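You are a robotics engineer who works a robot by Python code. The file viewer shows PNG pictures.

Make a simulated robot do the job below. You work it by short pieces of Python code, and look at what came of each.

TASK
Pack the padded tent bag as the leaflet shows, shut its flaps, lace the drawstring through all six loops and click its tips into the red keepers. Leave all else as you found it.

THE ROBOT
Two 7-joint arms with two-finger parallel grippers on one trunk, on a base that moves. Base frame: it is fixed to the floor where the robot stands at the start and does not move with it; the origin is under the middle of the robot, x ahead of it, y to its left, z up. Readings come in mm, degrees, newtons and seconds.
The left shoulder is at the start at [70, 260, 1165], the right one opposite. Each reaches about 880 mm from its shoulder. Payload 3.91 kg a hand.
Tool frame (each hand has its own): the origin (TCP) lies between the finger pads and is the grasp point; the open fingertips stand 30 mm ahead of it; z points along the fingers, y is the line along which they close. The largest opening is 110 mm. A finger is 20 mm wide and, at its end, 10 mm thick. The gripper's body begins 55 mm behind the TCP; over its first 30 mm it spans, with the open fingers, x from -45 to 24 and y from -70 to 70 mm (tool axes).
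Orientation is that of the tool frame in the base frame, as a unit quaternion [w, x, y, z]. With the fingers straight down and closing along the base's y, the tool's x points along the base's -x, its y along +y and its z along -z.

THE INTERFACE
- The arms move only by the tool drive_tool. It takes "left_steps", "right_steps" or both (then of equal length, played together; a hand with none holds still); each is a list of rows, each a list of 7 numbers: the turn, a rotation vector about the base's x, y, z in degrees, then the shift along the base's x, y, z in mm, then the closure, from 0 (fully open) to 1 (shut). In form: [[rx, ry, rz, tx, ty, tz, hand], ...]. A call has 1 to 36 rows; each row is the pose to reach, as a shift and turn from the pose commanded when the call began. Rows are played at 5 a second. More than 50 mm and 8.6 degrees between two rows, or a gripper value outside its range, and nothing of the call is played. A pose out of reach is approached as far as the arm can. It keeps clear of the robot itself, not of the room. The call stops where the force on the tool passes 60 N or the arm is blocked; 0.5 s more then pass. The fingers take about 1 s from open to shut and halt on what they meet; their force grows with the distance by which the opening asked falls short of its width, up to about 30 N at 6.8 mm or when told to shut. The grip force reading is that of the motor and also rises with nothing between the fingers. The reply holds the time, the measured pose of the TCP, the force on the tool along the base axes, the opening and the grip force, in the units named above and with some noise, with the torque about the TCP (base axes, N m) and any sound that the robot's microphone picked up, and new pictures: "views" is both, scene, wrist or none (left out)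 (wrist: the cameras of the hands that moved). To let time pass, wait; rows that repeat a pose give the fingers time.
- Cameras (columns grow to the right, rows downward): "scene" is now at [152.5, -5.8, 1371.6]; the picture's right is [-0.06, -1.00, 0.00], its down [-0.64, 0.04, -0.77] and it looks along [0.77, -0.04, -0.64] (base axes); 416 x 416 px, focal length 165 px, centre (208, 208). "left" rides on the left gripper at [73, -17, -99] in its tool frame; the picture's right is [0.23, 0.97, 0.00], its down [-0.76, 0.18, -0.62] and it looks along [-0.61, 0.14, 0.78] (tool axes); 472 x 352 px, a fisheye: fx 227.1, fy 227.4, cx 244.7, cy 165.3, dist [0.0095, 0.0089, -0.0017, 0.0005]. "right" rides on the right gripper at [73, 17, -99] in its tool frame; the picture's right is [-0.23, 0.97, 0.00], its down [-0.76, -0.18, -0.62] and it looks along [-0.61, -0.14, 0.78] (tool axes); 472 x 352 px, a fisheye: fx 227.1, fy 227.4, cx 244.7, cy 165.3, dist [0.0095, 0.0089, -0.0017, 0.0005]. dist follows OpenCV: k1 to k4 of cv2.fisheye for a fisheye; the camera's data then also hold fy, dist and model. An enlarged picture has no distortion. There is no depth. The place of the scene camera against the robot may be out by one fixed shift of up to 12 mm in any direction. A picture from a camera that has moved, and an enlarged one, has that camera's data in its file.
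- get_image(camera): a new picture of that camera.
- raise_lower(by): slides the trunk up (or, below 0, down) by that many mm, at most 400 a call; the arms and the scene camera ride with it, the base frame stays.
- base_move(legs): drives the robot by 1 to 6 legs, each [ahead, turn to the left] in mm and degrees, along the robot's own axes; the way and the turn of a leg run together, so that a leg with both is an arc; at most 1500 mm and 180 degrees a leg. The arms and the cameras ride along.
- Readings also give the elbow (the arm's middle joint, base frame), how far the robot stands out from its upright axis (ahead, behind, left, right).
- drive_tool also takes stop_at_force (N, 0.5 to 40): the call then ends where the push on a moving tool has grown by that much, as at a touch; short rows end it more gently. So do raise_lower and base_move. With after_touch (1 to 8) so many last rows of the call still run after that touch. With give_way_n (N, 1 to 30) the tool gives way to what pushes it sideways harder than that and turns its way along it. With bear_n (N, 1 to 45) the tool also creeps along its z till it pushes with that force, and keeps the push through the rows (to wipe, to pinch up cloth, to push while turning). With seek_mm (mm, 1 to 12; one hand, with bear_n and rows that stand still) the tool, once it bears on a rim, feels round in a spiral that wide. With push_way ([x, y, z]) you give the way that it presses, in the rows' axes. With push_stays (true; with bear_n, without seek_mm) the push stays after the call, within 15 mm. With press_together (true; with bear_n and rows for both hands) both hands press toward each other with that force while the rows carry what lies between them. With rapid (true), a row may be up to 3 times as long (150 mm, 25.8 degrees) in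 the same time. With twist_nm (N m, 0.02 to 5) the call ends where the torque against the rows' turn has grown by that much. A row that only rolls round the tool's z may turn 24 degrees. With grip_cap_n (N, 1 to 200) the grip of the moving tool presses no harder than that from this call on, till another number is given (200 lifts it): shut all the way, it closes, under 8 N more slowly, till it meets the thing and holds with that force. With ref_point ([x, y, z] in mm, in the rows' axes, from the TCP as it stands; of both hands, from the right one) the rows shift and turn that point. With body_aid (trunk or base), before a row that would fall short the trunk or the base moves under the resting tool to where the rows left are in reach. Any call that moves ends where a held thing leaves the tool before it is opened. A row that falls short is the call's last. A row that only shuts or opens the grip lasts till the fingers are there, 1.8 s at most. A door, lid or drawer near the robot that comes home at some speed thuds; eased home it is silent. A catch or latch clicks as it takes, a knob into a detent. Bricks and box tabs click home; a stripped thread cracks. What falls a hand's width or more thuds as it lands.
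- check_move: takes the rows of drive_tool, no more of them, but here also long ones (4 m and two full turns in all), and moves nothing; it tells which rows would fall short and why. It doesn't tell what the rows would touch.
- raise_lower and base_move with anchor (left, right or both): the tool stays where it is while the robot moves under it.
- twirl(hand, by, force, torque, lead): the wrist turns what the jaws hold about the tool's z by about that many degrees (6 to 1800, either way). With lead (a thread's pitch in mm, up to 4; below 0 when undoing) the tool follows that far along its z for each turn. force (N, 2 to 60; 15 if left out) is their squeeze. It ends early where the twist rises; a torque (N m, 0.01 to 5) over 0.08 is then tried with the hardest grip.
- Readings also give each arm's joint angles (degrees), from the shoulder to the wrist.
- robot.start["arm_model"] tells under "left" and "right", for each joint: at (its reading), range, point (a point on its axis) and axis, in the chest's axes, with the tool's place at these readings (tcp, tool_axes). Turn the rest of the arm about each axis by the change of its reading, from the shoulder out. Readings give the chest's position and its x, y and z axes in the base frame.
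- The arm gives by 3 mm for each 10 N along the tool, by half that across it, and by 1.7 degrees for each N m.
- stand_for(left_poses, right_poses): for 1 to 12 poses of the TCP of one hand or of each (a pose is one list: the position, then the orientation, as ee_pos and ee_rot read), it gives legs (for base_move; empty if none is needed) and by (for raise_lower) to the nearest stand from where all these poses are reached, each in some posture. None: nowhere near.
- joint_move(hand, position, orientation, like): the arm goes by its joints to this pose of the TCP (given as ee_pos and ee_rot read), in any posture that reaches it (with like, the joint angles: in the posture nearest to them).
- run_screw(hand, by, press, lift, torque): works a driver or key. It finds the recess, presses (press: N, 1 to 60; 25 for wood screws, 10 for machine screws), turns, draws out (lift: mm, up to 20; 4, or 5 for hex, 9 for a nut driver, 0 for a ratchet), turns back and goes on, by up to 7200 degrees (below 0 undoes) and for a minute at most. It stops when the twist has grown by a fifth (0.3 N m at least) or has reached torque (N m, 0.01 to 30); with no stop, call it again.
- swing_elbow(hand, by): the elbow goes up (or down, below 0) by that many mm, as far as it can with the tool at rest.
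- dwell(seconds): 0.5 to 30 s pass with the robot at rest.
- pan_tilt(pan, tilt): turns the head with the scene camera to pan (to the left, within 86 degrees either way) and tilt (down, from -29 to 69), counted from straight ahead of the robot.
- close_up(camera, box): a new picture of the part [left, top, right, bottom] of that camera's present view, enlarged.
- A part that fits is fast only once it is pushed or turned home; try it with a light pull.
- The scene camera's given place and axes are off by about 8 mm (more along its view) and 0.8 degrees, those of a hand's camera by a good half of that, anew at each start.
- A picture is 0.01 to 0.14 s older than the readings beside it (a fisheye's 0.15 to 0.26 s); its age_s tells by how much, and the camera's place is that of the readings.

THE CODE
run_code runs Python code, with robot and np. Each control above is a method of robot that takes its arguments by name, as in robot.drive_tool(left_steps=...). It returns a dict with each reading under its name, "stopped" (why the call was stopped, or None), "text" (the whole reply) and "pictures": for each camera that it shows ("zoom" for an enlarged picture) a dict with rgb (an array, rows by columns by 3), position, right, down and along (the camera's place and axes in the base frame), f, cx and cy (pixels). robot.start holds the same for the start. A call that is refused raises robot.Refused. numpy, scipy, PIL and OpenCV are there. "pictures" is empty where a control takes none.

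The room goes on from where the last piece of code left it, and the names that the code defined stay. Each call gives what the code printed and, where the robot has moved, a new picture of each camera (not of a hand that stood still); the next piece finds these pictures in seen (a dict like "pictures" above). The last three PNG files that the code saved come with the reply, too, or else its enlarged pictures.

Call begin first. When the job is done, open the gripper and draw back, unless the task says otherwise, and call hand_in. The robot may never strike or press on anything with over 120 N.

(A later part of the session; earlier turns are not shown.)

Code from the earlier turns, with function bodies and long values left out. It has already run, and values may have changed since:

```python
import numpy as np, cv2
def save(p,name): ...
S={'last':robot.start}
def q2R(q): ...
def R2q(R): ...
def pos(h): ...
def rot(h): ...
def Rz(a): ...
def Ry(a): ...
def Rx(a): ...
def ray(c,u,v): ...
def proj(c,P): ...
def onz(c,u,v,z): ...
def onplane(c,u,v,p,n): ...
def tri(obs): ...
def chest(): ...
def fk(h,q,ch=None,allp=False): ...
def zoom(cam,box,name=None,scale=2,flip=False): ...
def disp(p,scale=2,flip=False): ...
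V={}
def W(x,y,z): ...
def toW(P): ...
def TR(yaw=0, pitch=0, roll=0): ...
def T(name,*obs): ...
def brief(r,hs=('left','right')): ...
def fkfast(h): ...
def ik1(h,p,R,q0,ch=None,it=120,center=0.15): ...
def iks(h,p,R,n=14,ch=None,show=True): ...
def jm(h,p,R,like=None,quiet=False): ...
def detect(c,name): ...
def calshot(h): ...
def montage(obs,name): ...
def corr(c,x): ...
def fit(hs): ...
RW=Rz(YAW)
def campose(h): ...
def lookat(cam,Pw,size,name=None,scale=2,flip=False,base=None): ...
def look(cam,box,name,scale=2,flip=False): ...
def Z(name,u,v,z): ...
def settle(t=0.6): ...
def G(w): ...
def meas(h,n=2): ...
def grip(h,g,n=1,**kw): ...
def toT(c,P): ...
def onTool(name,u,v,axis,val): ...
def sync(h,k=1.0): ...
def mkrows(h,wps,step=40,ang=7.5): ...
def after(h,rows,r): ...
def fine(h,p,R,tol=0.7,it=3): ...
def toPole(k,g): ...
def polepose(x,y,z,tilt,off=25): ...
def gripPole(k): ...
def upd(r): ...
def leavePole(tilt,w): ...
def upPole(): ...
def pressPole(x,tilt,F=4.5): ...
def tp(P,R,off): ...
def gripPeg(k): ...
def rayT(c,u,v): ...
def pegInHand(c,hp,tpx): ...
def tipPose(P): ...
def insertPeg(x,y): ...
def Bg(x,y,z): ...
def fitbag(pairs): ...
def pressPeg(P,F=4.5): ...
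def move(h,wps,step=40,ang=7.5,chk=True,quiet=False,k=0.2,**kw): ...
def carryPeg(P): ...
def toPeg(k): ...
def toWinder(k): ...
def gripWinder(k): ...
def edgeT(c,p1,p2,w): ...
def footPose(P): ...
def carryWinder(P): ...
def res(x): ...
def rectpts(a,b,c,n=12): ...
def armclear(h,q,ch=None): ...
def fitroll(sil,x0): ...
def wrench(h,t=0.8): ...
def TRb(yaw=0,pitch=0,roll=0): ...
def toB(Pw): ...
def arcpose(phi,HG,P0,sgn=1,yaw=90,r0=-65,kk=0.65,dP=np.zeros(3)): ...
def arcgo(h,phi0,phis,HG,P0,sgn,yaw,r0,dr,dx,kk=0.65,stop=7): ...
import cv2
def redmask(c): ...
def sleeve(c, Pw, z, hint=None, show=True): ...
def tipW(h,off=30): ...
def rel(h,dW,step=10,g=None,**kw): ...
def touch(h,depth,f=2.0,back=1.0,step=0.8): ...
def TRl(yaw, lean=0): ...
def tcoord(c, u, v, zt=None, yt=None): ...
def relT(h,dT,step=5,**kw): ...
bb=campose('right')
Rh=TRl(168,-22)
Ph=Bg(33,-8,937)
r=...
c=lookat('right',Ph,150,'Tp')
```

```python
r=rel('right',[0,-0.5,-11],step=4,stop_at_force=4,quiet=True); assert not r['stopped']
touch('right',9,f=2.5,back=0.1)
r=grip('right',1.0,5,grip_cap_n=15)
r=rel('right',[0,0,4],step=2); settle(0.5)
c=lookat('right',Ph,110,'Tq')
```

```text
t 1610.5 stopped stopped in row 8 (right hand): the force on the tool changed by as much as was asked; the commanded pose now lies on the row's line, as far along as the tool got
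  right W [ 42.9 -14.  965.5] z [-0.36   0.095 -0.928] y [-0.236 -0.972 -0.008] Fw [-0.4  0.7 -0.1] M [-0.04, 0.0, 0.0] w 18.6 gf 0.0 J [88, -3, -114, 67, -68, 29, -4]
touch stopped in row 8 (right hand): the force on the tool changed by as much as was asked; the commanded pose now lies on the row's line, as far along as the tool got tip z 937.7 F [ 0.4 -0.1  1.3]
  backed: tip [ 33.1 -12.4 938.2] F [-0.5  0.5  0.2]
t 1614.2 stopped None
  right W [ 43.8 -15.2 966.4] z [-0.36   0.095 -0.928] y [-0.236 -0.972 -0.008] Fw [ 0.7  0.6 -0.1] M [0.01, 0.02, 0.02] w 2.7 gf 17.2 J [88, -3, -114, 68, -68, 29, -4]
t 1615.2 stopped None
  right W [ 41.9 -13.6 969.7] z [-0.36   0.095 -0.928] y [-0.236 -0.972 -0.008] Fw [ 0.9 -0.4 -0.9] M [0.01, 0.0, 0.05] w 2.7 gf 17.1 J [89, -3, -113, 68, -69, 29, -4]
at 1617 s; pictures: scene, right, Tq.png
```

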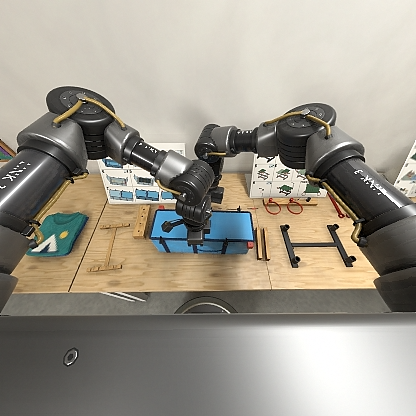

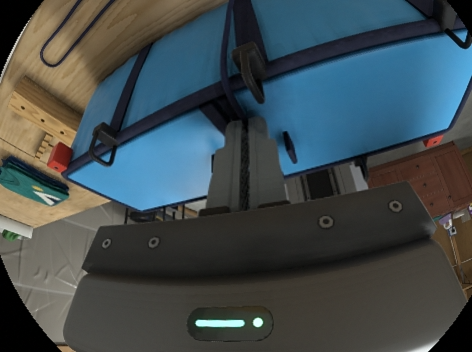

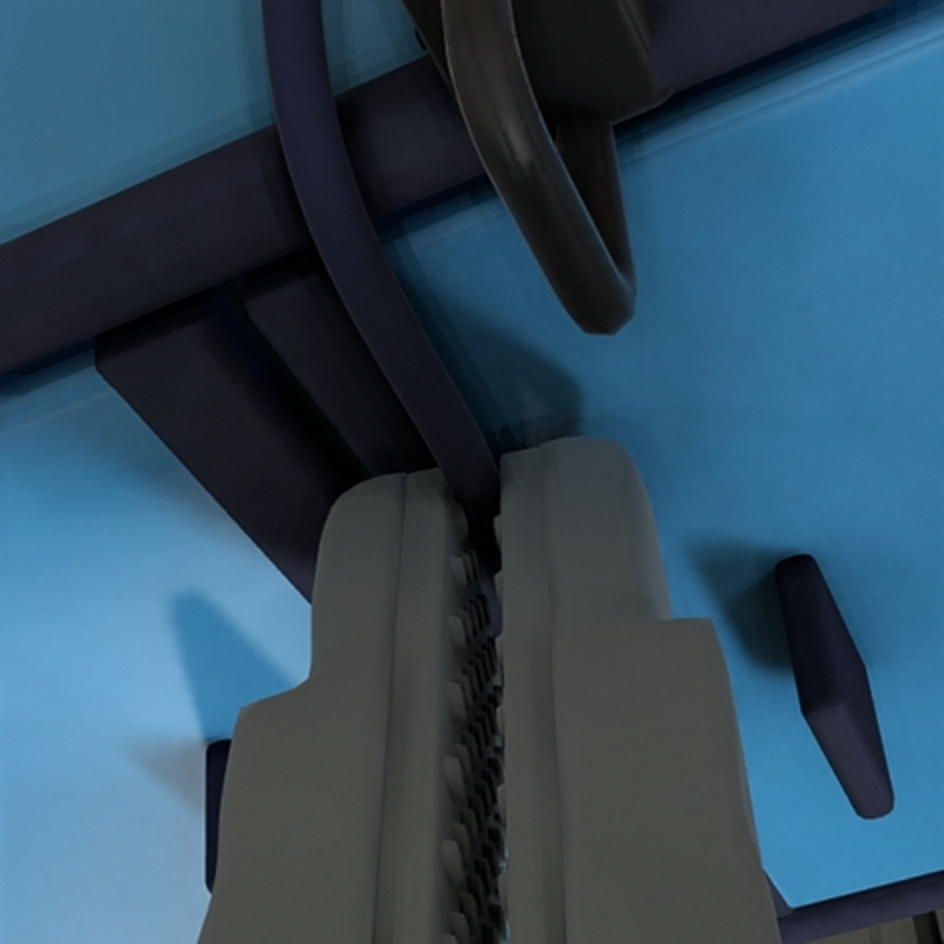

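```python
r=rel('right',[-12,2,-1],step=3,stop_at_force=4); assert not r['stopped']
r=relT('left',[2.5,0,0],step=0.8,stop_at_force=2,quiet=True); print(wrench('left',0.5))
touch('left',7,f=2.0,back=0.3)
c=lookat('left',Bg(-70,25,942),130,'Tr')
r=move('left',[(None,None,G(10)),(None,None,G(11)),(None,None,G(12)),(None,None,G(12))],chk=False,k=0)
settle(0.5)
c=lookat('left',Bg(-70,25,942),130,'Ts')
```

```text
t 1618.3 stopped None
  right W [ 30.4  -9.8 969.1] z [-0.36   0.095 -0.928] y [-0.236 -0.972 -0.008] Fw [ 0.1 -0.3  0. ] M [0.01, 0.03, -0.01] w 2.7 gf 16.6 J [88, -2, -112, 72, -69, 27, -1]
(array([0.5, 0.2, 0.6]), array([-0.01, -0.02,  0.  ]))
t 1622.7 stopped stopped in row 8 (left hand): the force on the tool changed by as much as was asked; the commanded pose now lies on the row's line, as far along as the tool got
  left W [-74.8  18.7 963.9] z [-0.007  0.005 -1.   ] y [ 1.     0.006 -0.007] Fw [ 0.5 -1.1  0.3] M [0.02, 0.02, -0.02] w 7.0 gf 24.0 J [92, -1, -114, 114, -67, -7, 112]
touch stopped in row 8 (left hand): the force on the tool changed by as much as was asked; the commanded pose now lies on the row's line, as far along as the tool got tip z 933.9 F [0.1 0.7 1. ]
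  backed: tip [-74.2  19.4 935.6] F [-0.3  0.2  0.2]
t 1627.2 stopped None
  left W [-72.3  18.8 964.5] z [-0.005  0.003 -1.   ] y [ 1.     0.006 -0.005] Fw [0.1 0.8 0.2] M [0.0, 0.0, 0.03] w 11.7 gf 0.1 J [92, 0, -114, 113, -67, -7, 112]
at 1629 s; pictures: scene, right, left, Tr.png, Ts.png
```

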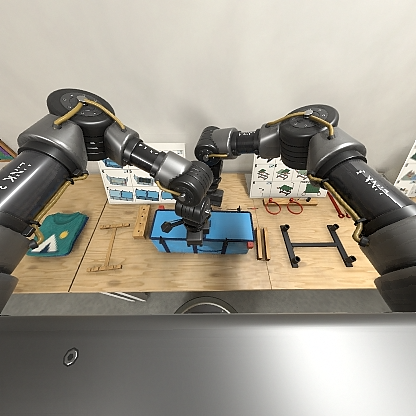

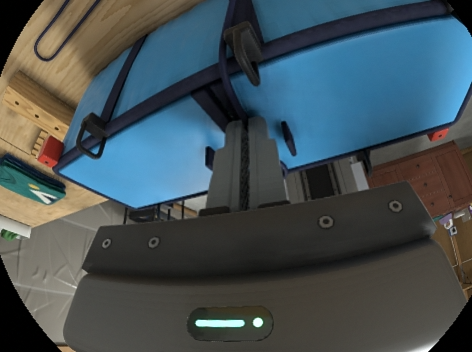

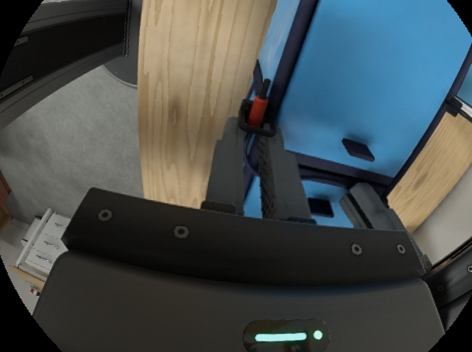

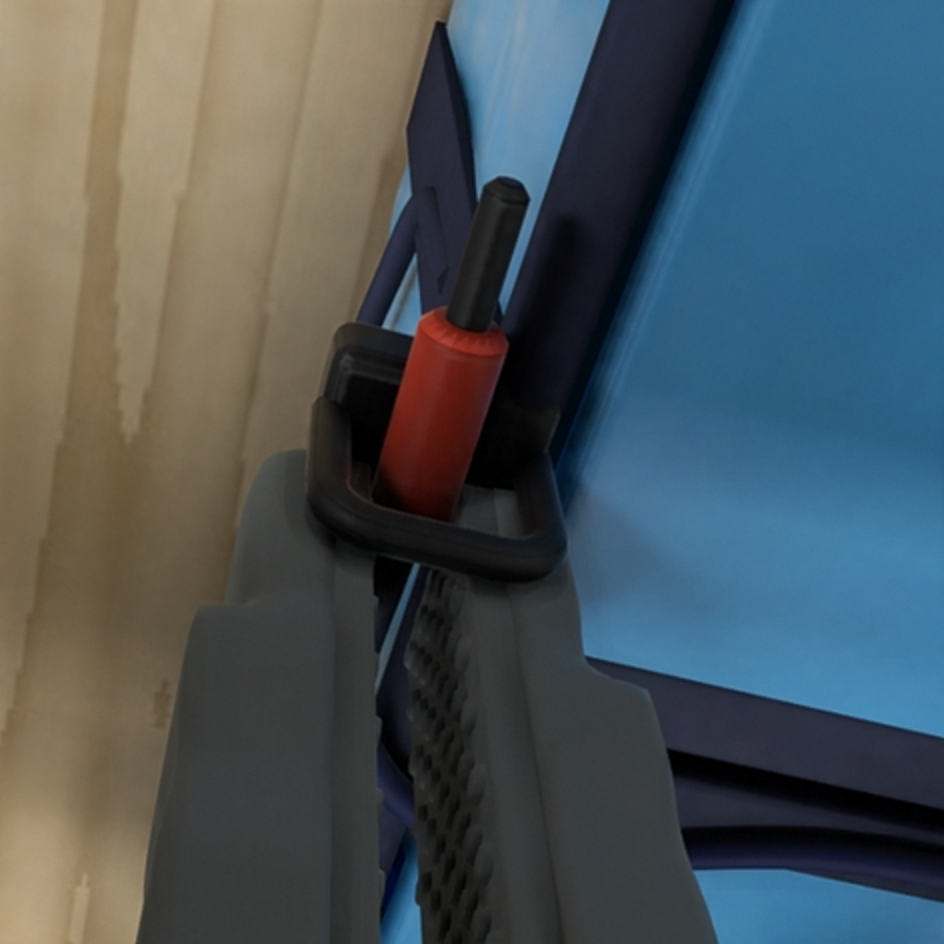

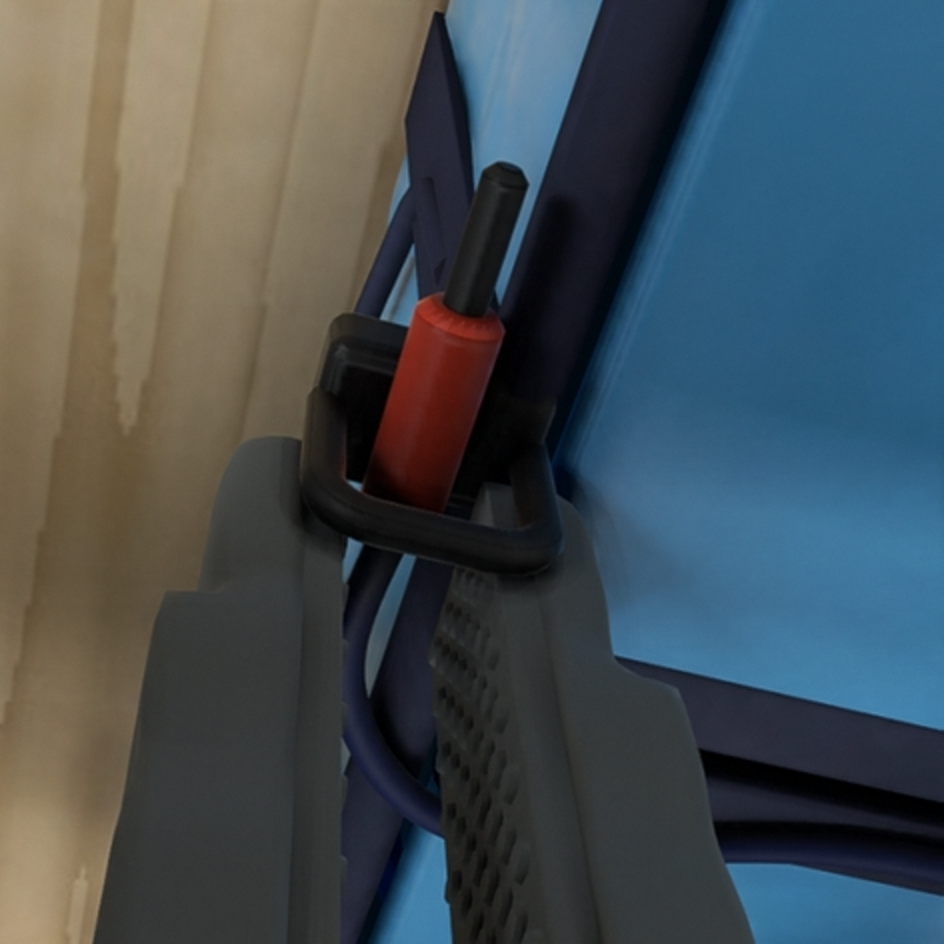

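```python
r=grip('left',G(16),2)
r=relT('left',[-1.5,0,-4],step=3,quiet=True); r=rel('left',[0,0,24],step=6,quiet=True); assert not r['stopped']
settle(0.5)
c=lookat('left',Bg(-70,25,942),130,'Tt'); s=sleeve(c,Bg(-73,33,939),939,(0,1)); print(toB(s['c']))
```

```text
t 1633.1 stopped None
  left W [-72.1  18.8 964.3] z [-0.005  0.003 -1.   ] y [ 1.     0.006 -0.005] Fw [-0.3  0.2 -0.2] M [0.01, -0.01, 0.02] w 15.8 gf 0.0 J [92, 0, -114, 113, -67, -7, 112]
sleeve centre [-73.4  34.7] len 18.3 wid 8.1 dir 88.4
[-74.87041306  32.51237956 939.        ]
at 1637 s; pictures: scene, left, Tt.png
```

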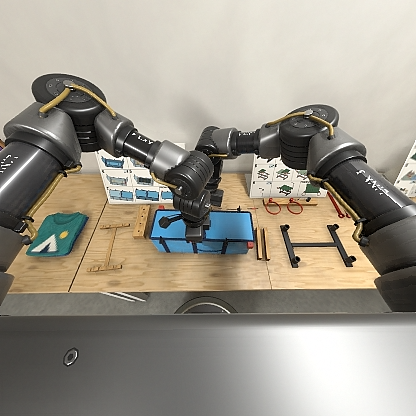

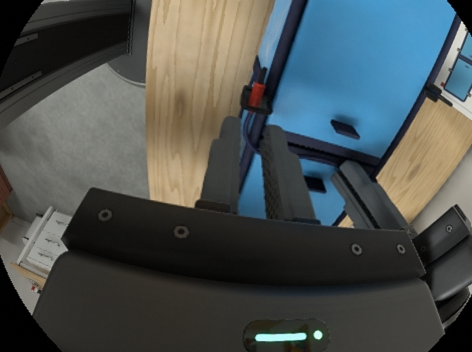

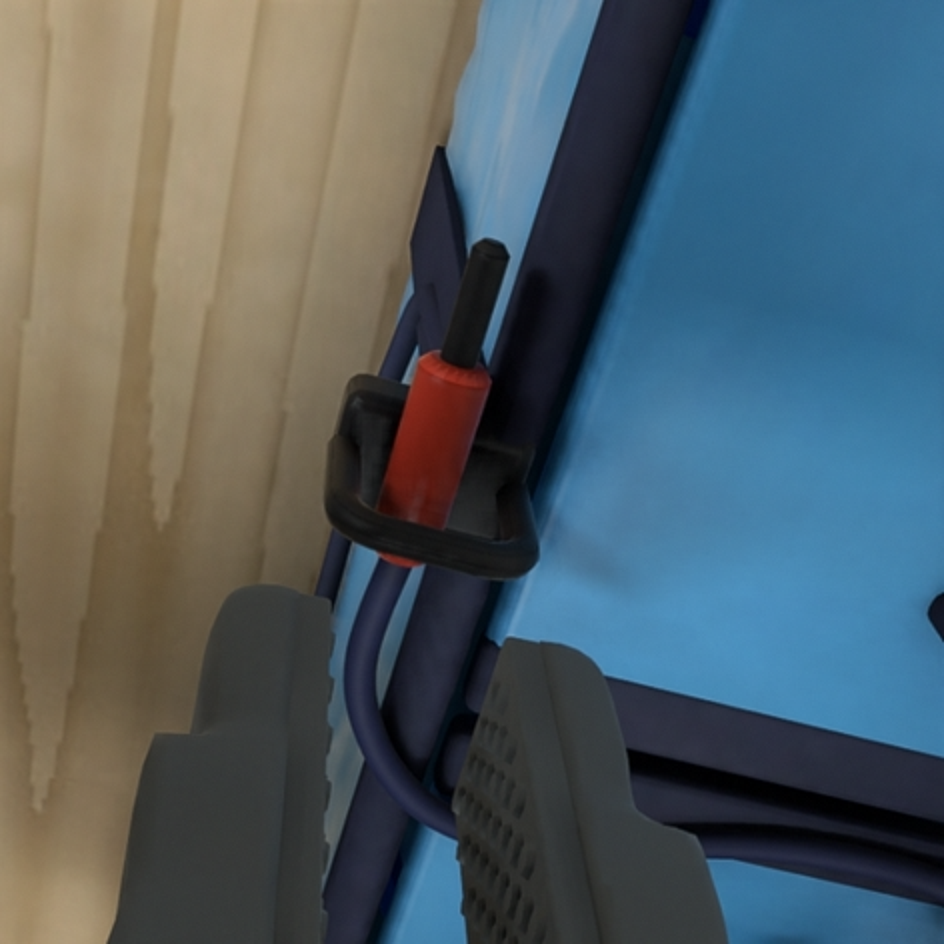

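```python
c=V['Tt']; h0=tipW('left')[2]
Lt=tcoord(c,432,547,zt=30+h0-954); Sf=tcoord(c,458,365,zt=30+h0-939); Pe=tcoord(c,490,248,zt=30+h0-939); print(Lt,Sf,Pe)
r=relT('left',[Lt[0]+13,Sf[1]-1.5,0],step=8,quiet=True); assert not r['stopped']
r=rel('left',[0,0,-(h0-941)],step=3,stop_at_force=3,quiet=True); assert not r['stopped']
touch('left',9,f=2.0,back=0.4)
c=lookat('left',Bg(-73,40,942),110,'Tu')
r=grip('left',1.0,5,grip_cap_n=20)
c=lookat('left',Bg(-73,40,942),110,'Tv')
```

```text
[ 9.8  0.5 40.1] [23.6  0.5 55.1] [35.4  0.7 55.1]
t 1639.4 stopped stopped in row 6 (left hand): the force on the tool changed by as much as was asked; the commanded pose now lies on the row's line, as far along as the tool got
  left W [-74.5  40.6 982.7] z [-0.005  0.003 -1.   ] y [ 1.     0.006 -0.005] Fw [ 0.4  0.2 -0.2] M [-0.03, -0.03, 0.0] w 15.8 gf 0.0 J [94, 3, -113, 118, -68, -6, 113]
Traceback (most recent call last):
  File "code165", line 5, in <module>
    r=rel('left',[0,0,-(h0-941)],step=3,stop_at_force=3,quiet=True); assert not r['stopped']
                                                                            ^^^^^^^^^^^^^^^^
AssertionError
at 1640 s; pictures: scene, left
```

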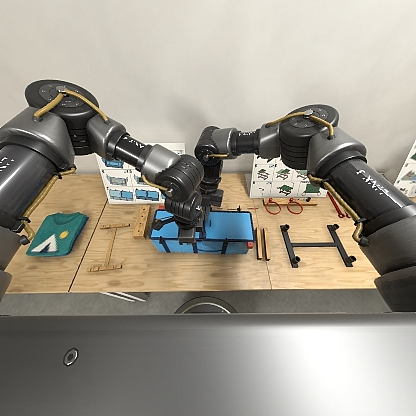

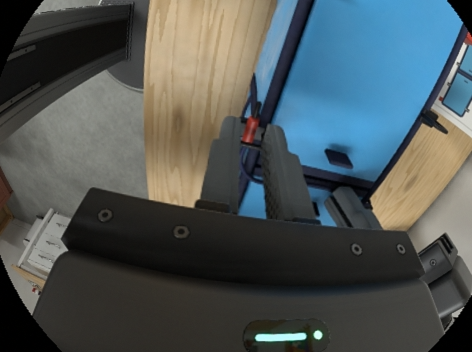

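```python
print(wrench('left',0.5),tipW('left'))
c=lookat('left',Bg(-73,36,945),90,'Tu')
```

```text
(array([-0.6, -0.4,  1.5]), array([ 0.02, -0.  ,  0.03])) [-74.67180666  40.72310885 952.70060032]
at 1642 s; pictures: scene, Tu.png
```

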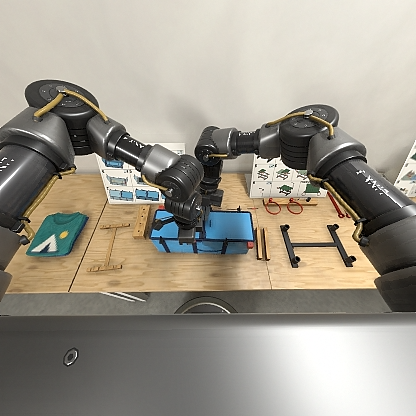

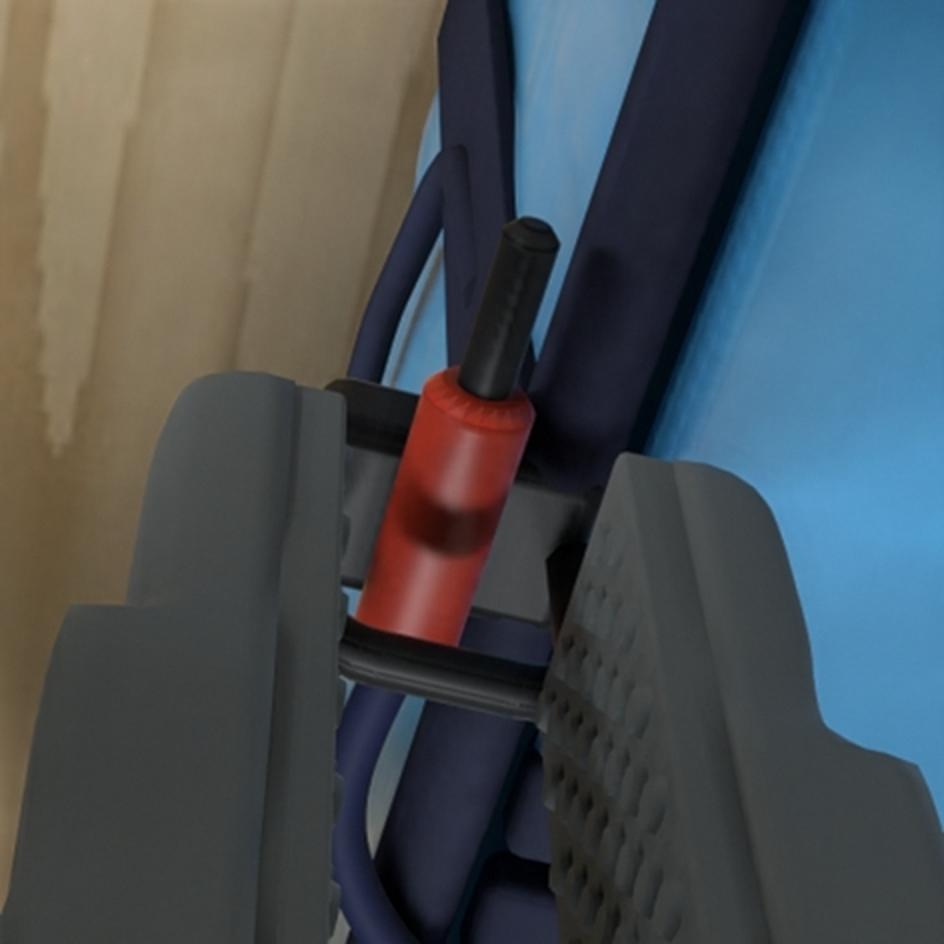

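```python
c=V['Tu']
print('ring',tcoord(c,440,672,zt=29),'finger rear',tcoord(c,541,722,zt=30),'front',tcoord(c,620,454,zt=30),tcoord(c,344,392,zt=30),'sleeve front',tcoord(c,482,392,zt=30+13.7), 'pin',tcoord(c,533,232,zt=43.7))
print(toB(Z('Tu',440,672,954)),toB(Z('Tt',432,547,954)),toB(Z('Tm',455,583,954)),toB(Z('Tl',510,393,954)))
T('ringtop',('Tu',440,672),('Tt',432,547),('Tm',455,583),('Tl',510,393),('Tr',432,540))
```

```text
ring [-11.6   2.7  29. ] finger rear [-14.8  10.8  30. ] front [ 6.5 10.5 30. ] [ 7.  -7.7 30. ] sleeve front [ 2.4  2.8 43.7] pin [14.4  3.3 43.7]
[-73.22670938  27.22227096 954.        ] [-73.92931777  27.30190424 954.        ] [-73.94673882  27.90165127 954.        ] [-74.27274391  28.7925613  954.        ]
ringtop W [-73.1  31.7 957.6] [0.6, 0.6, 0.2, 0.4, 0.3]
at 1642 s; pictures: none, as the robot has not moved
```

```python
r=relT('left',[1,0,-2.5],quiet=True); r=relT('left',[4,1.2,0],quiet=True); assert not r['stopped']
h0=tipW('left')[2]
r=rel('left',[0,0,-(h0-940)],step=2.5,stop_at_force=3,quiet=True); assert not r['stopped']
touch('left',8,f=2.0,back=0.4)
c=lookat('left',Bg(-73,40,942),100,'Tu')
r=grip('left',1.0,5,grip_cap_n=20)
c=lookat('left',Bg(-73,40,942),100,'Tv')
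```

```text
t 1651.7 stopped stopped in row 7 (left hand): the force on the tool changed by as much as was asked; the commanded pose now lies on the row's line, as far along as the tool got
  left W [-72.6  47.7 965.1] z [-0.005  0.003 -1.   ] y [ 1.     0.006 -0.005] Fw [-0.4 -0.6  0.4] M [-0.02, 0.01, 0.0] w 15.8 gf 0.0 J [92, 4, -114, 117, -67, -9, 111]
touch stopped in row 7 (left hand): the force on the tool changed by as much as was asked; the commanded pose now lies on the row's line, as far along as the tool got tip z 935.1 F [ 0.3 -0.   0.7]
  backed: tip [-72.6  47.1 936.9] F [ 0.9  1.1 -0.4]
t 1656.6 stopped None
  left W [-72.9  47.  966.5] z [-0.008  0.003 -1.   ] y [ 1.     0.006 -0.008] Fw [-0.7 -0.2  0.1] M [0.04, -0.01, -0.01] w 6.8 gf 25.8 J [92, 4, -114, 117, -67, -9, 111]
at 1657 s; pictures: scene, left, Tu.png, Tv.png
```

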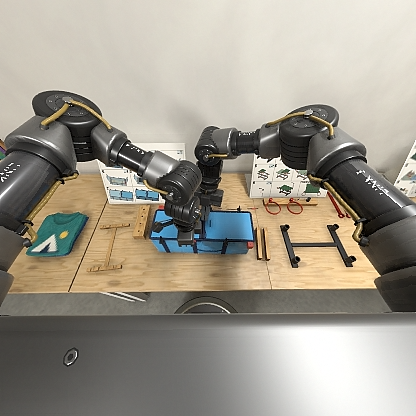

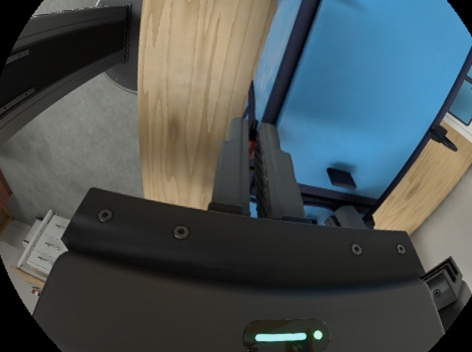

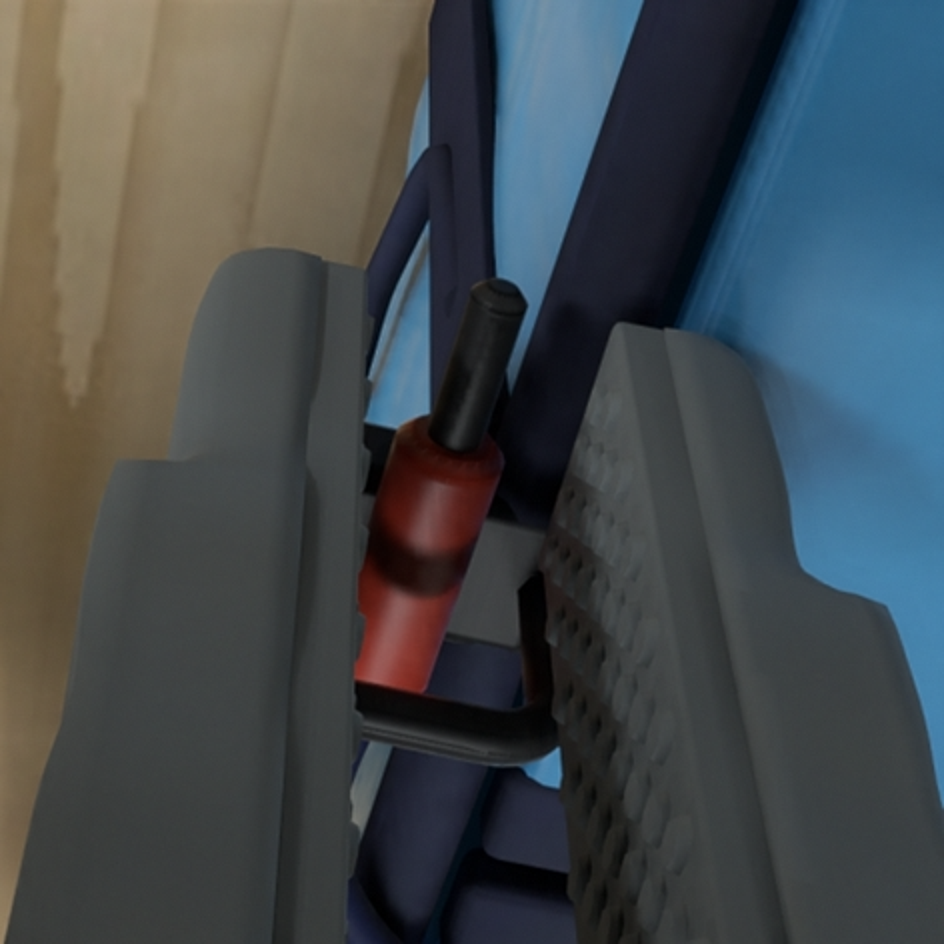

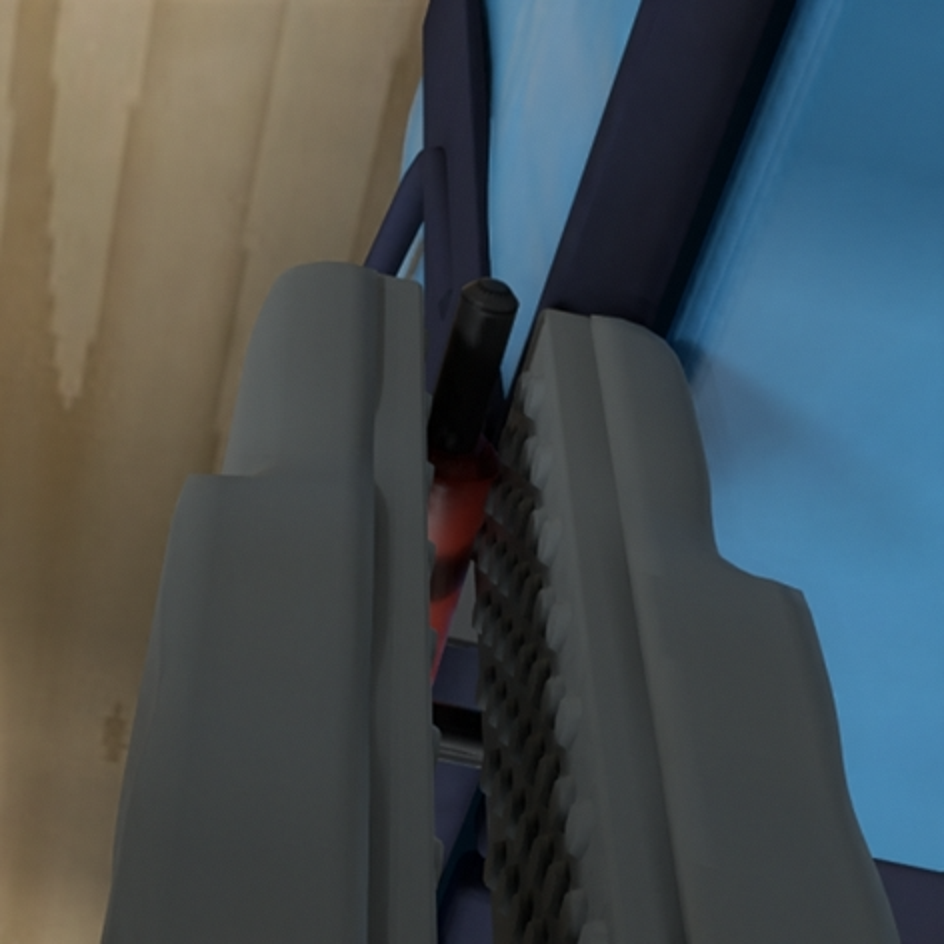

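```python
r=relT('left',[0,0,-3],quiet=True); r=relT('left',[12,0,0],step=3,stop_at_force=3,quiet=True); assert not r['stopped']
r=grip('right',G(18),3)
r=move('right',[(tp(Ph+[0,0,45],Rh,30),Rh,None),(tp(Bg(55,-80,1000),TRl(175,-20),30),TRl(175,-20),G(20)),(W(40,-170,1050),TRl(220,10),G(60)),(W(10,-190,1050),TRb(270,0,55),G(100))]); assert not r['stopped']
r=move('left',[(tp(Bg(-71,70,942),TRb(265),30),TRb(265),None),(tp(Bg(-45,82,944),TRb(235),30),TRb(235),None),(tp(Bg(0,80,944),TRb(210),30),TRb(210),None)],step=5,stop_at_force=3); assert not r['stopped']
print(wrench('left'))
r=move('left',[(tp(Bg(44,76,943),TRb(200),30),TRb(200),None)],step=5,stop_at_force=3); assert not r['stopped']
print(wrench('left'))
lookat('right',Bg(0,20,940),190,'Tw')
```

```text
t 1661.4 stopped None
  right W [ 30.6  -9.8 969. ] z [-0.36   0.095 -0.928] y [-0.236 -0.972 -0.008] Fw [0.5 0.7 0.6] M [-0.02, 0.03, 0.02] w 17.8 gf 0.1 J [88, -2, -112, 71, -69, 27, -1]
t 1666.3 stopped None
  right W [   9.3 -188.6 1052. ] z [ 0.024  0.82  -0.572] y [ 1.    -0.029 -0.001] Fw [-0.6 -0.1 -0.4] M [-0.02, 0.0, -0.03] w 99.8 gf 0.1 J [89, 57, -115, 116, -19, 18, -118]
t 1670.6 stopped None
  left W [  1.9  78.9 973.4] z [ 0.006  0.003 -1.   ] y [ 0.477 -0.879 -0.   ] Fw [-0.1 -0.3  0.4] M [0.02, 0.01, -0.01] w 6.8 gf 25.0 J [96, 9, -119, 107, -61, -2, 34]
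(array([0.9, 0.2, 0. ]), array([-0.03,  0.  , -0.01]))
t 1673.6 stopped None
  left W [ 45.6  71.1 974. ] z [-0.     0.004 -1.   ] y [ 0.319 -0.948 -0.004] Fw [-0.5 -0.3  0.3] M [0.02, -0.03, 0.0] w 6.8 gf 25.5 J [97, 7, -121, 97, -60, 3, 17]
(array([0.1, 0.2, 1.2]), array([-0.06,  0.04,  0.03]))
at 1674 s; pictures: scene, right, left, Tw.png
```

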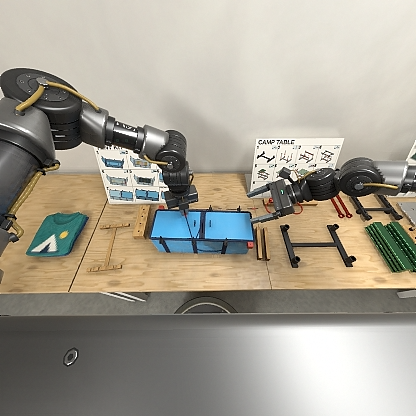

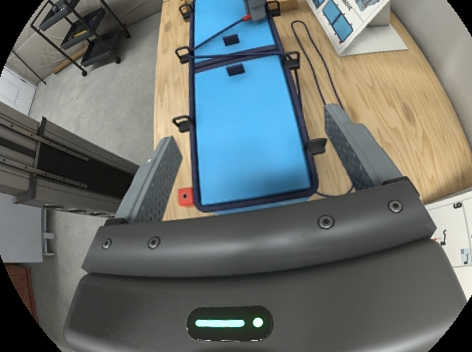

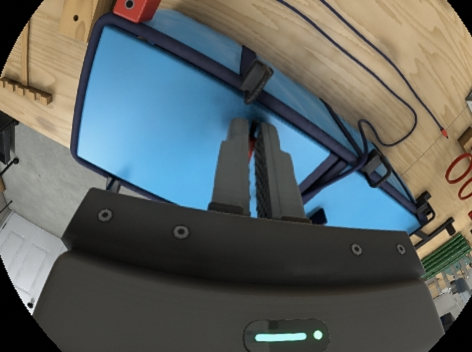

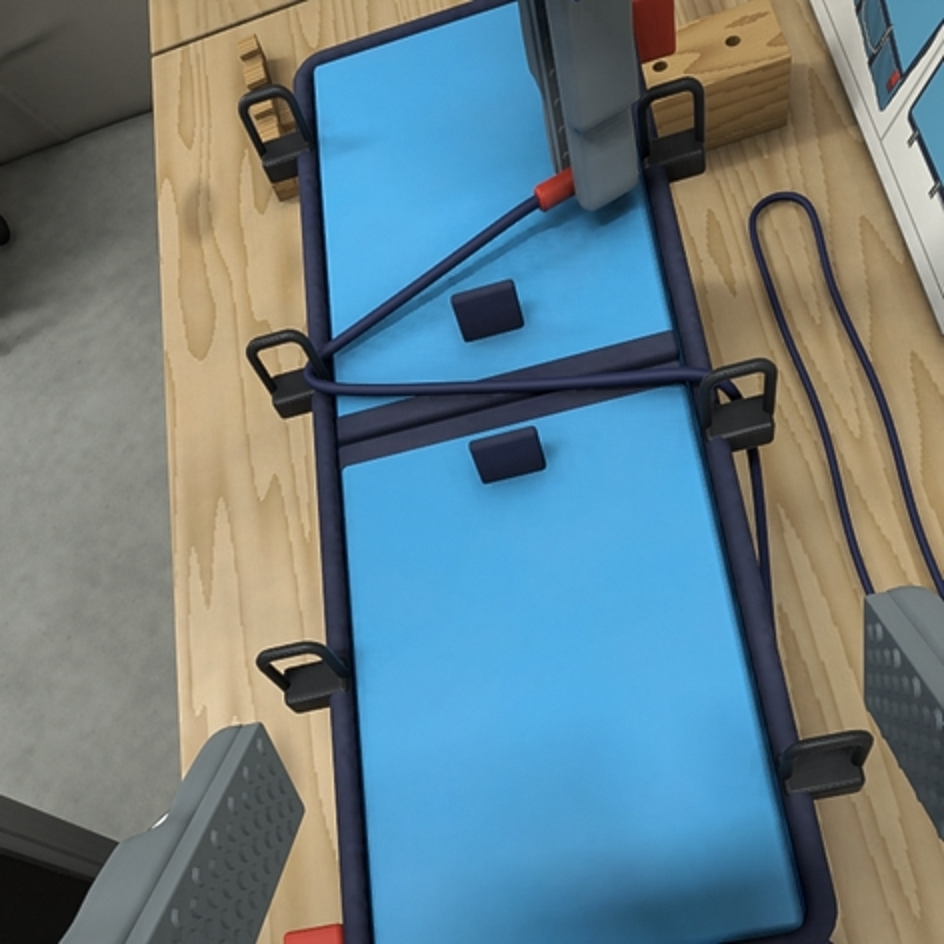

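```python
ZF=938.0
COR={'left':np.array([3.5,-1.4,0]),'right':np.array([0.,0,0])}
def find(h,Pw,hint,z=None,name='Tx',size=110):
    z=ZF if z is None else z
    c=lookat(h,Pw,size,name); s=sleeve(c,Pw,z,hint,show=False)
    d=RW.inv().apply(c['tR'].apply(COR[h])); s['c']=s['c']+[d[0],d[1],0]
    print('sleeve W',np.round(s['c'],1),'B',np.round(toB(s['c']),1),'len',round(s['L'],1),'wid',round(s['w'],1),'dir',round(s['ang'],1)); return s
def laydown(h,back=5):
    r=relT(h,[-back,0,0],step=3,quiet=True)
    h0=tipW(h)[2]
    if h0>941: rel(h,[0,0,-(h0-940)],step=3,quiet=True,stop_at_force=3)
    touch(h,9,f=2.0,back=0.5)
    move(h,[(None,None,G(10)),(None,None,G(14)),(None,None,G(20)),(None,None,G(20))],chk=False,k=0,quiet=True)
    rel(h,[0,0,14],step=5,quiet=True)
    relT(h,[-22,0,0],step=11,quiet=True); settle(0.6)
    Pw=tipW(h)+RW.inv().apply(rot(h).apply([11,0,0])); Pw[2]=ZF
    return find(h,Pw,RW.inv().apply(rot(h).apply([1,0,0])))
s=laydown('left')
```

```text
t 1678.1 stopped stopped in row 9 (left hand): the force on the tool changed by as much as was asked; the commanded pose now lies on the row's line, as far along as the tool got
  left W [ 42.3  72.1 964.1] z [-0.     0.004 -1.   ] y [ 0.319 -0.948 -0.004] Fw [0.8 0.8 0.3] M [-0.05, -0.03, 0.01] w 6.8 gf 24.8 J [96, 7, -121, 97, -60, 2, 17]
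touch stopped in row 9 (left hand): the force on the tool changed by as much as was asked; the commanded pose now lies on the row's line, as far along as the tool got tip z 934.1 F [0.2 0.2 1.1]
  backed: tip [ 40.7  72.3 936.2] F [-0.  -0.2 -0.3]
sleeve W [ 30.6  71.2 938. ] B [ 28.1  72.  938. ] len 23.4 wid 7.4 dir 15.6
at 1683 s; pictures: scene, left, Tx.png
```

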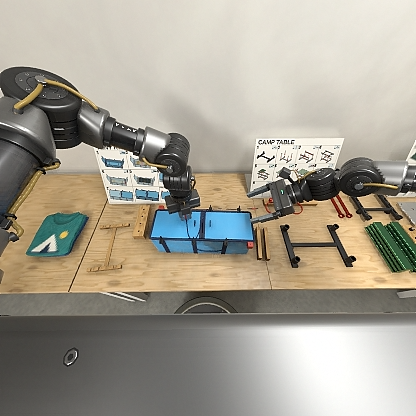

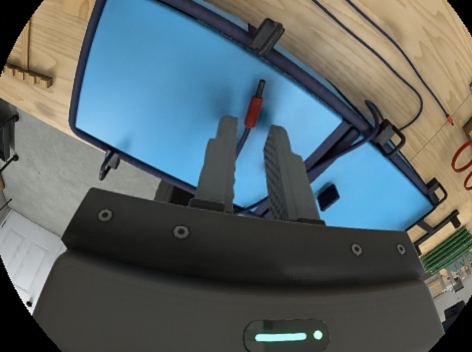

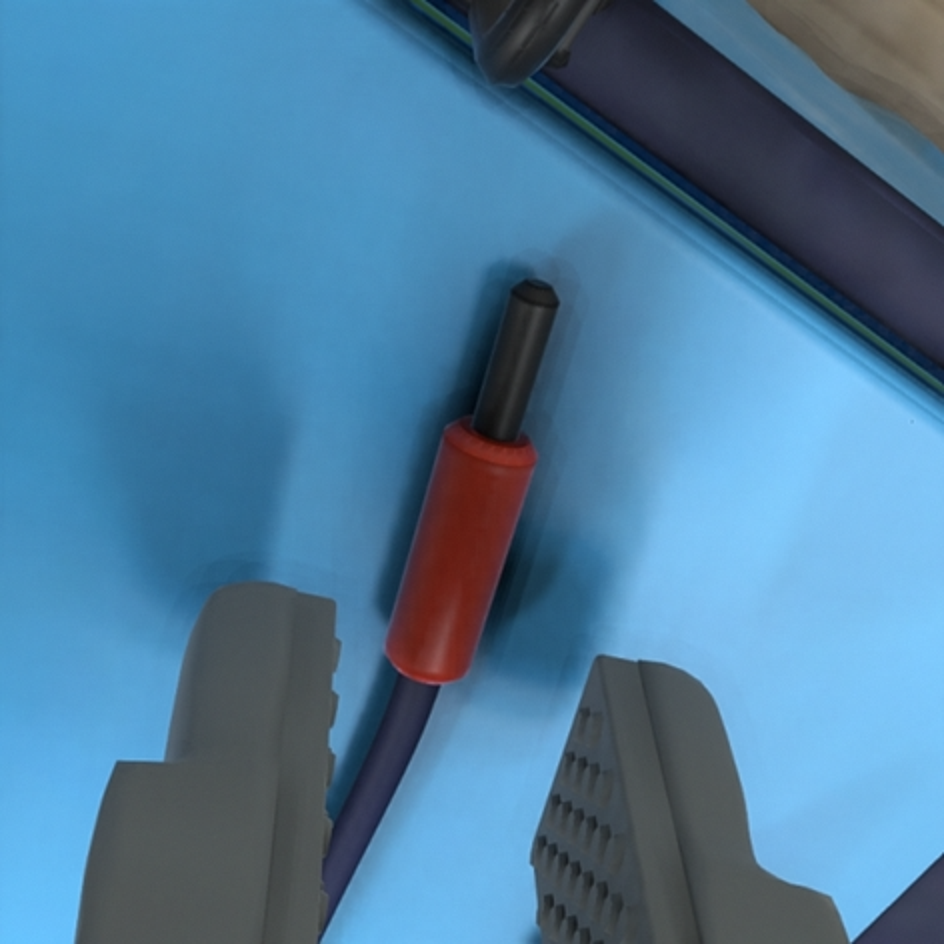

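```python
def regrip(h,s,back=14.0,yaw=None,cap=20):
    R=TR(s['ang']+180 if yaw is None else yaw); Pg=s['c']-back*s['d']
    r=move(h,[(tp(Pg+[0,0,10],R,30),R,G(20))],step=8,quiet=True); assert not r['stopped']
    r=move(h,[(tp(Pg+[0,0,2],R,30),R,G(20))],step=4,stop_at_force=4,quiet=True); assert not r['stopped']
    fine(h,toW(tp(Pg+[0,0,1],R,30)),R,it=2)
    touch(h,9,f=2.5,back=0.3)
    r=grip(h,1.0,5,grip_cap_n=cap); assert 5.5<r[h+'_width']<8.5
    rel(h,[0,0,5],step=2.5,quiet=True); settle(0.4)
    c=lookat(h,s['c'],90,'Tk'); return c
def intool(c,h):
    # held sleeve in tool coordinates (axis plane z=26.3)
    m=cv2.morphologyEx(redmask(c),cv2.MORPH_OPEN,np.ones((3,3),np.uint8)); n,lab,st,cen=cv2.connectedComponentsWithStats(m)
    u0=proj(c,c['tp']+c['tR'].apply([15,0,26])); i=min([j for j in range(1,n) if st[j,4]>200],key=lambda j:np.linalg.norm(cen[j]-u0))
    cs,_=cv2.findContours((lab==i).astype(np.uint8),cv2.RETR_EXTERNAL,cv2.CHAIN_APPROX_NONE)
    P=np.array([tcoord(c,u,v,zt=26.3) for u,v in max(cs,key=len)[::3,0].astype(float)])
    f=P[P[:,0]>P[:,0].max()-8]; print('sleeve x',P[:,0].min(),P[:,0].max(),'front y',round((f[:,1].max()+f[:,1].min())/2,1)); return P[:,0].max(),(f[:,1].max()+f[:,1].min())/2
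c=regrip('left',s); xf,yf=intool(c,'left')
def go(h,L,step=5,f=3):
    r=move(h,[(tp(Bg(x,y,z),TRb(a+180),30),TRb(a+180),None) for x,y,z,a in L],step=step,ang=5,stop_at_force=f); assert not r['stopped']; return r
go('left',[(40,60,942,5),(103,57,942,8)]); print(wrench('left'))
go('left',[(92,46,942,40),(80,40,941,75),(73,39,940,90)])
fine('left',toW(tp(Bg(73,39,939.5),TRb(270),30)),TRb(270)); settle(0.6)
c=lookat('left',Bg(73,68,942),120,'Tl')
lookat('right',Bg(20,30,940),170,'Tw')
```

```text
t 1691.7 stopped stopped in row 11 (left hand): the force on the tool changed by as much as was asked; the commanded pose now lies on the row's line, as far along as the tool got
  left W [ 17.   67.2 964. ] z [-0.002  0.004 -1.   ] y [ 0.27  -0.963 -0.004] Fw [0.1 0.7 0.1] M [0.0, 0.0, -0.01] w 19.5 gf 0.0 J [95, 7, -120, 102, -60, 0, 19]
touch stopped in row 11 (left hand): the force on the tool changed by as much as was asked; the commanded pose now lies on the row's line, as far along as the tool got tip z 932.6 F [-0.5  1.3  0.5]
  backed: tip [ 16.4  68.6 934.7] F [-0.2  0.1  0.2]
t 1694.8 stopped None
  left W [ 16.5  68.2 964.7] z [ 0.004  0.004 -1.   ] y [ 0.27  -0.963 -0.003] Fw [-0.4 -0.8  1. ] M [0.0, -0.03, 0.0] w 6.5 gf 21.5 J [95, 7, -120, 102, -60, -1, 19]
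Traceback (most recent call last):
  File "code171", line 18, in <module>
    c=regrip('left',s); xf,yf=intool(c,'left')
  File "code171", line 9, in regrip
    rel(h,[0,0,5],step=2.5,quiet=True); settle(0.4)
                                        ~~~~~~^^^^^
  File "code23", line 3, in settle
    return upd(robot.dwell(seconds=t))
               ~~~~~~~~~~~^^^^^^^^^^^
Refused: 0.4 is not a number from 0.5 to 30
at 1696 s; pictures: scene, left
```

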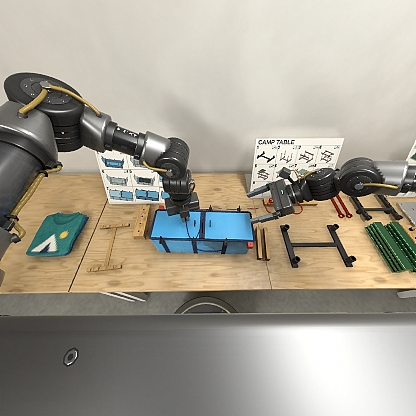

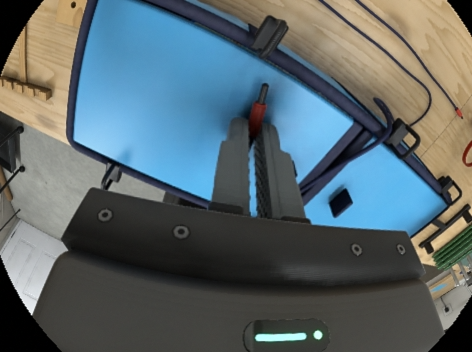

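```python
def settle(t=0.6): return upd(robot.dwell(seconds=max(t,0.5)))
settle(); c=lookat('left',s['c'],90,'Tk'); xf,yf=intool(c,'left')
def go(h,L,step=5,f=3):
    r=move(h,[(tp(Bg(x,y,z),TRb(a+180),30),TRb(a+180),None) for x,y,z,a in L],step=step,ang=5,stop_at_force=f); assert not r['stopped']; return r
go('left',[(40,60,942,5),(103,57,942,8)]); print(wrench('left'))
go('left',[(92,46,942,40),(80,40,941,75),(73,39,940,90)])
fine('left',toW(tp(Bg(73,39,939.5),TRb(270),30)),TRb(270)); settle(0.6)
c=lookat('left',Bg(73,68,942),120,'Tl')
lookat('right',Bg(20,30,940),170,'Tw')
```

```text
sleeve x 3.9 22.6 front y -0.6
t 1700.5 stopped None
  left W [103.4  54.7 973. ] z [ 0.008 -0.    -1.   ] y [ 0.099 -0.995  0.001] Fw [-0.2  0.1  0.7] M [-0.02, -0.02, -0.02] w 6.5 gf 21.3 J [96, 2, -122, 81, -59, 10, -5]
(array([-1. , -0.3,  0.4]), array([-0.01,  0.02,  0.  ]))
t 1705.3 stopped None
  left W [ 73.2  37.6 969.4] z [ 0.008  0.006 -1.   ] y [ 0.999 -0.034  0.007] Fw [ 0.4 -0.1  0.9] M [0.01, 0.02, -0.01] w 6.5 gf 21.5 J [87, 4, -105, 82, -75, -1, 76]
at 1711 s; pictures: scene, left, Tk.png, Tl.png, Tw.png
```

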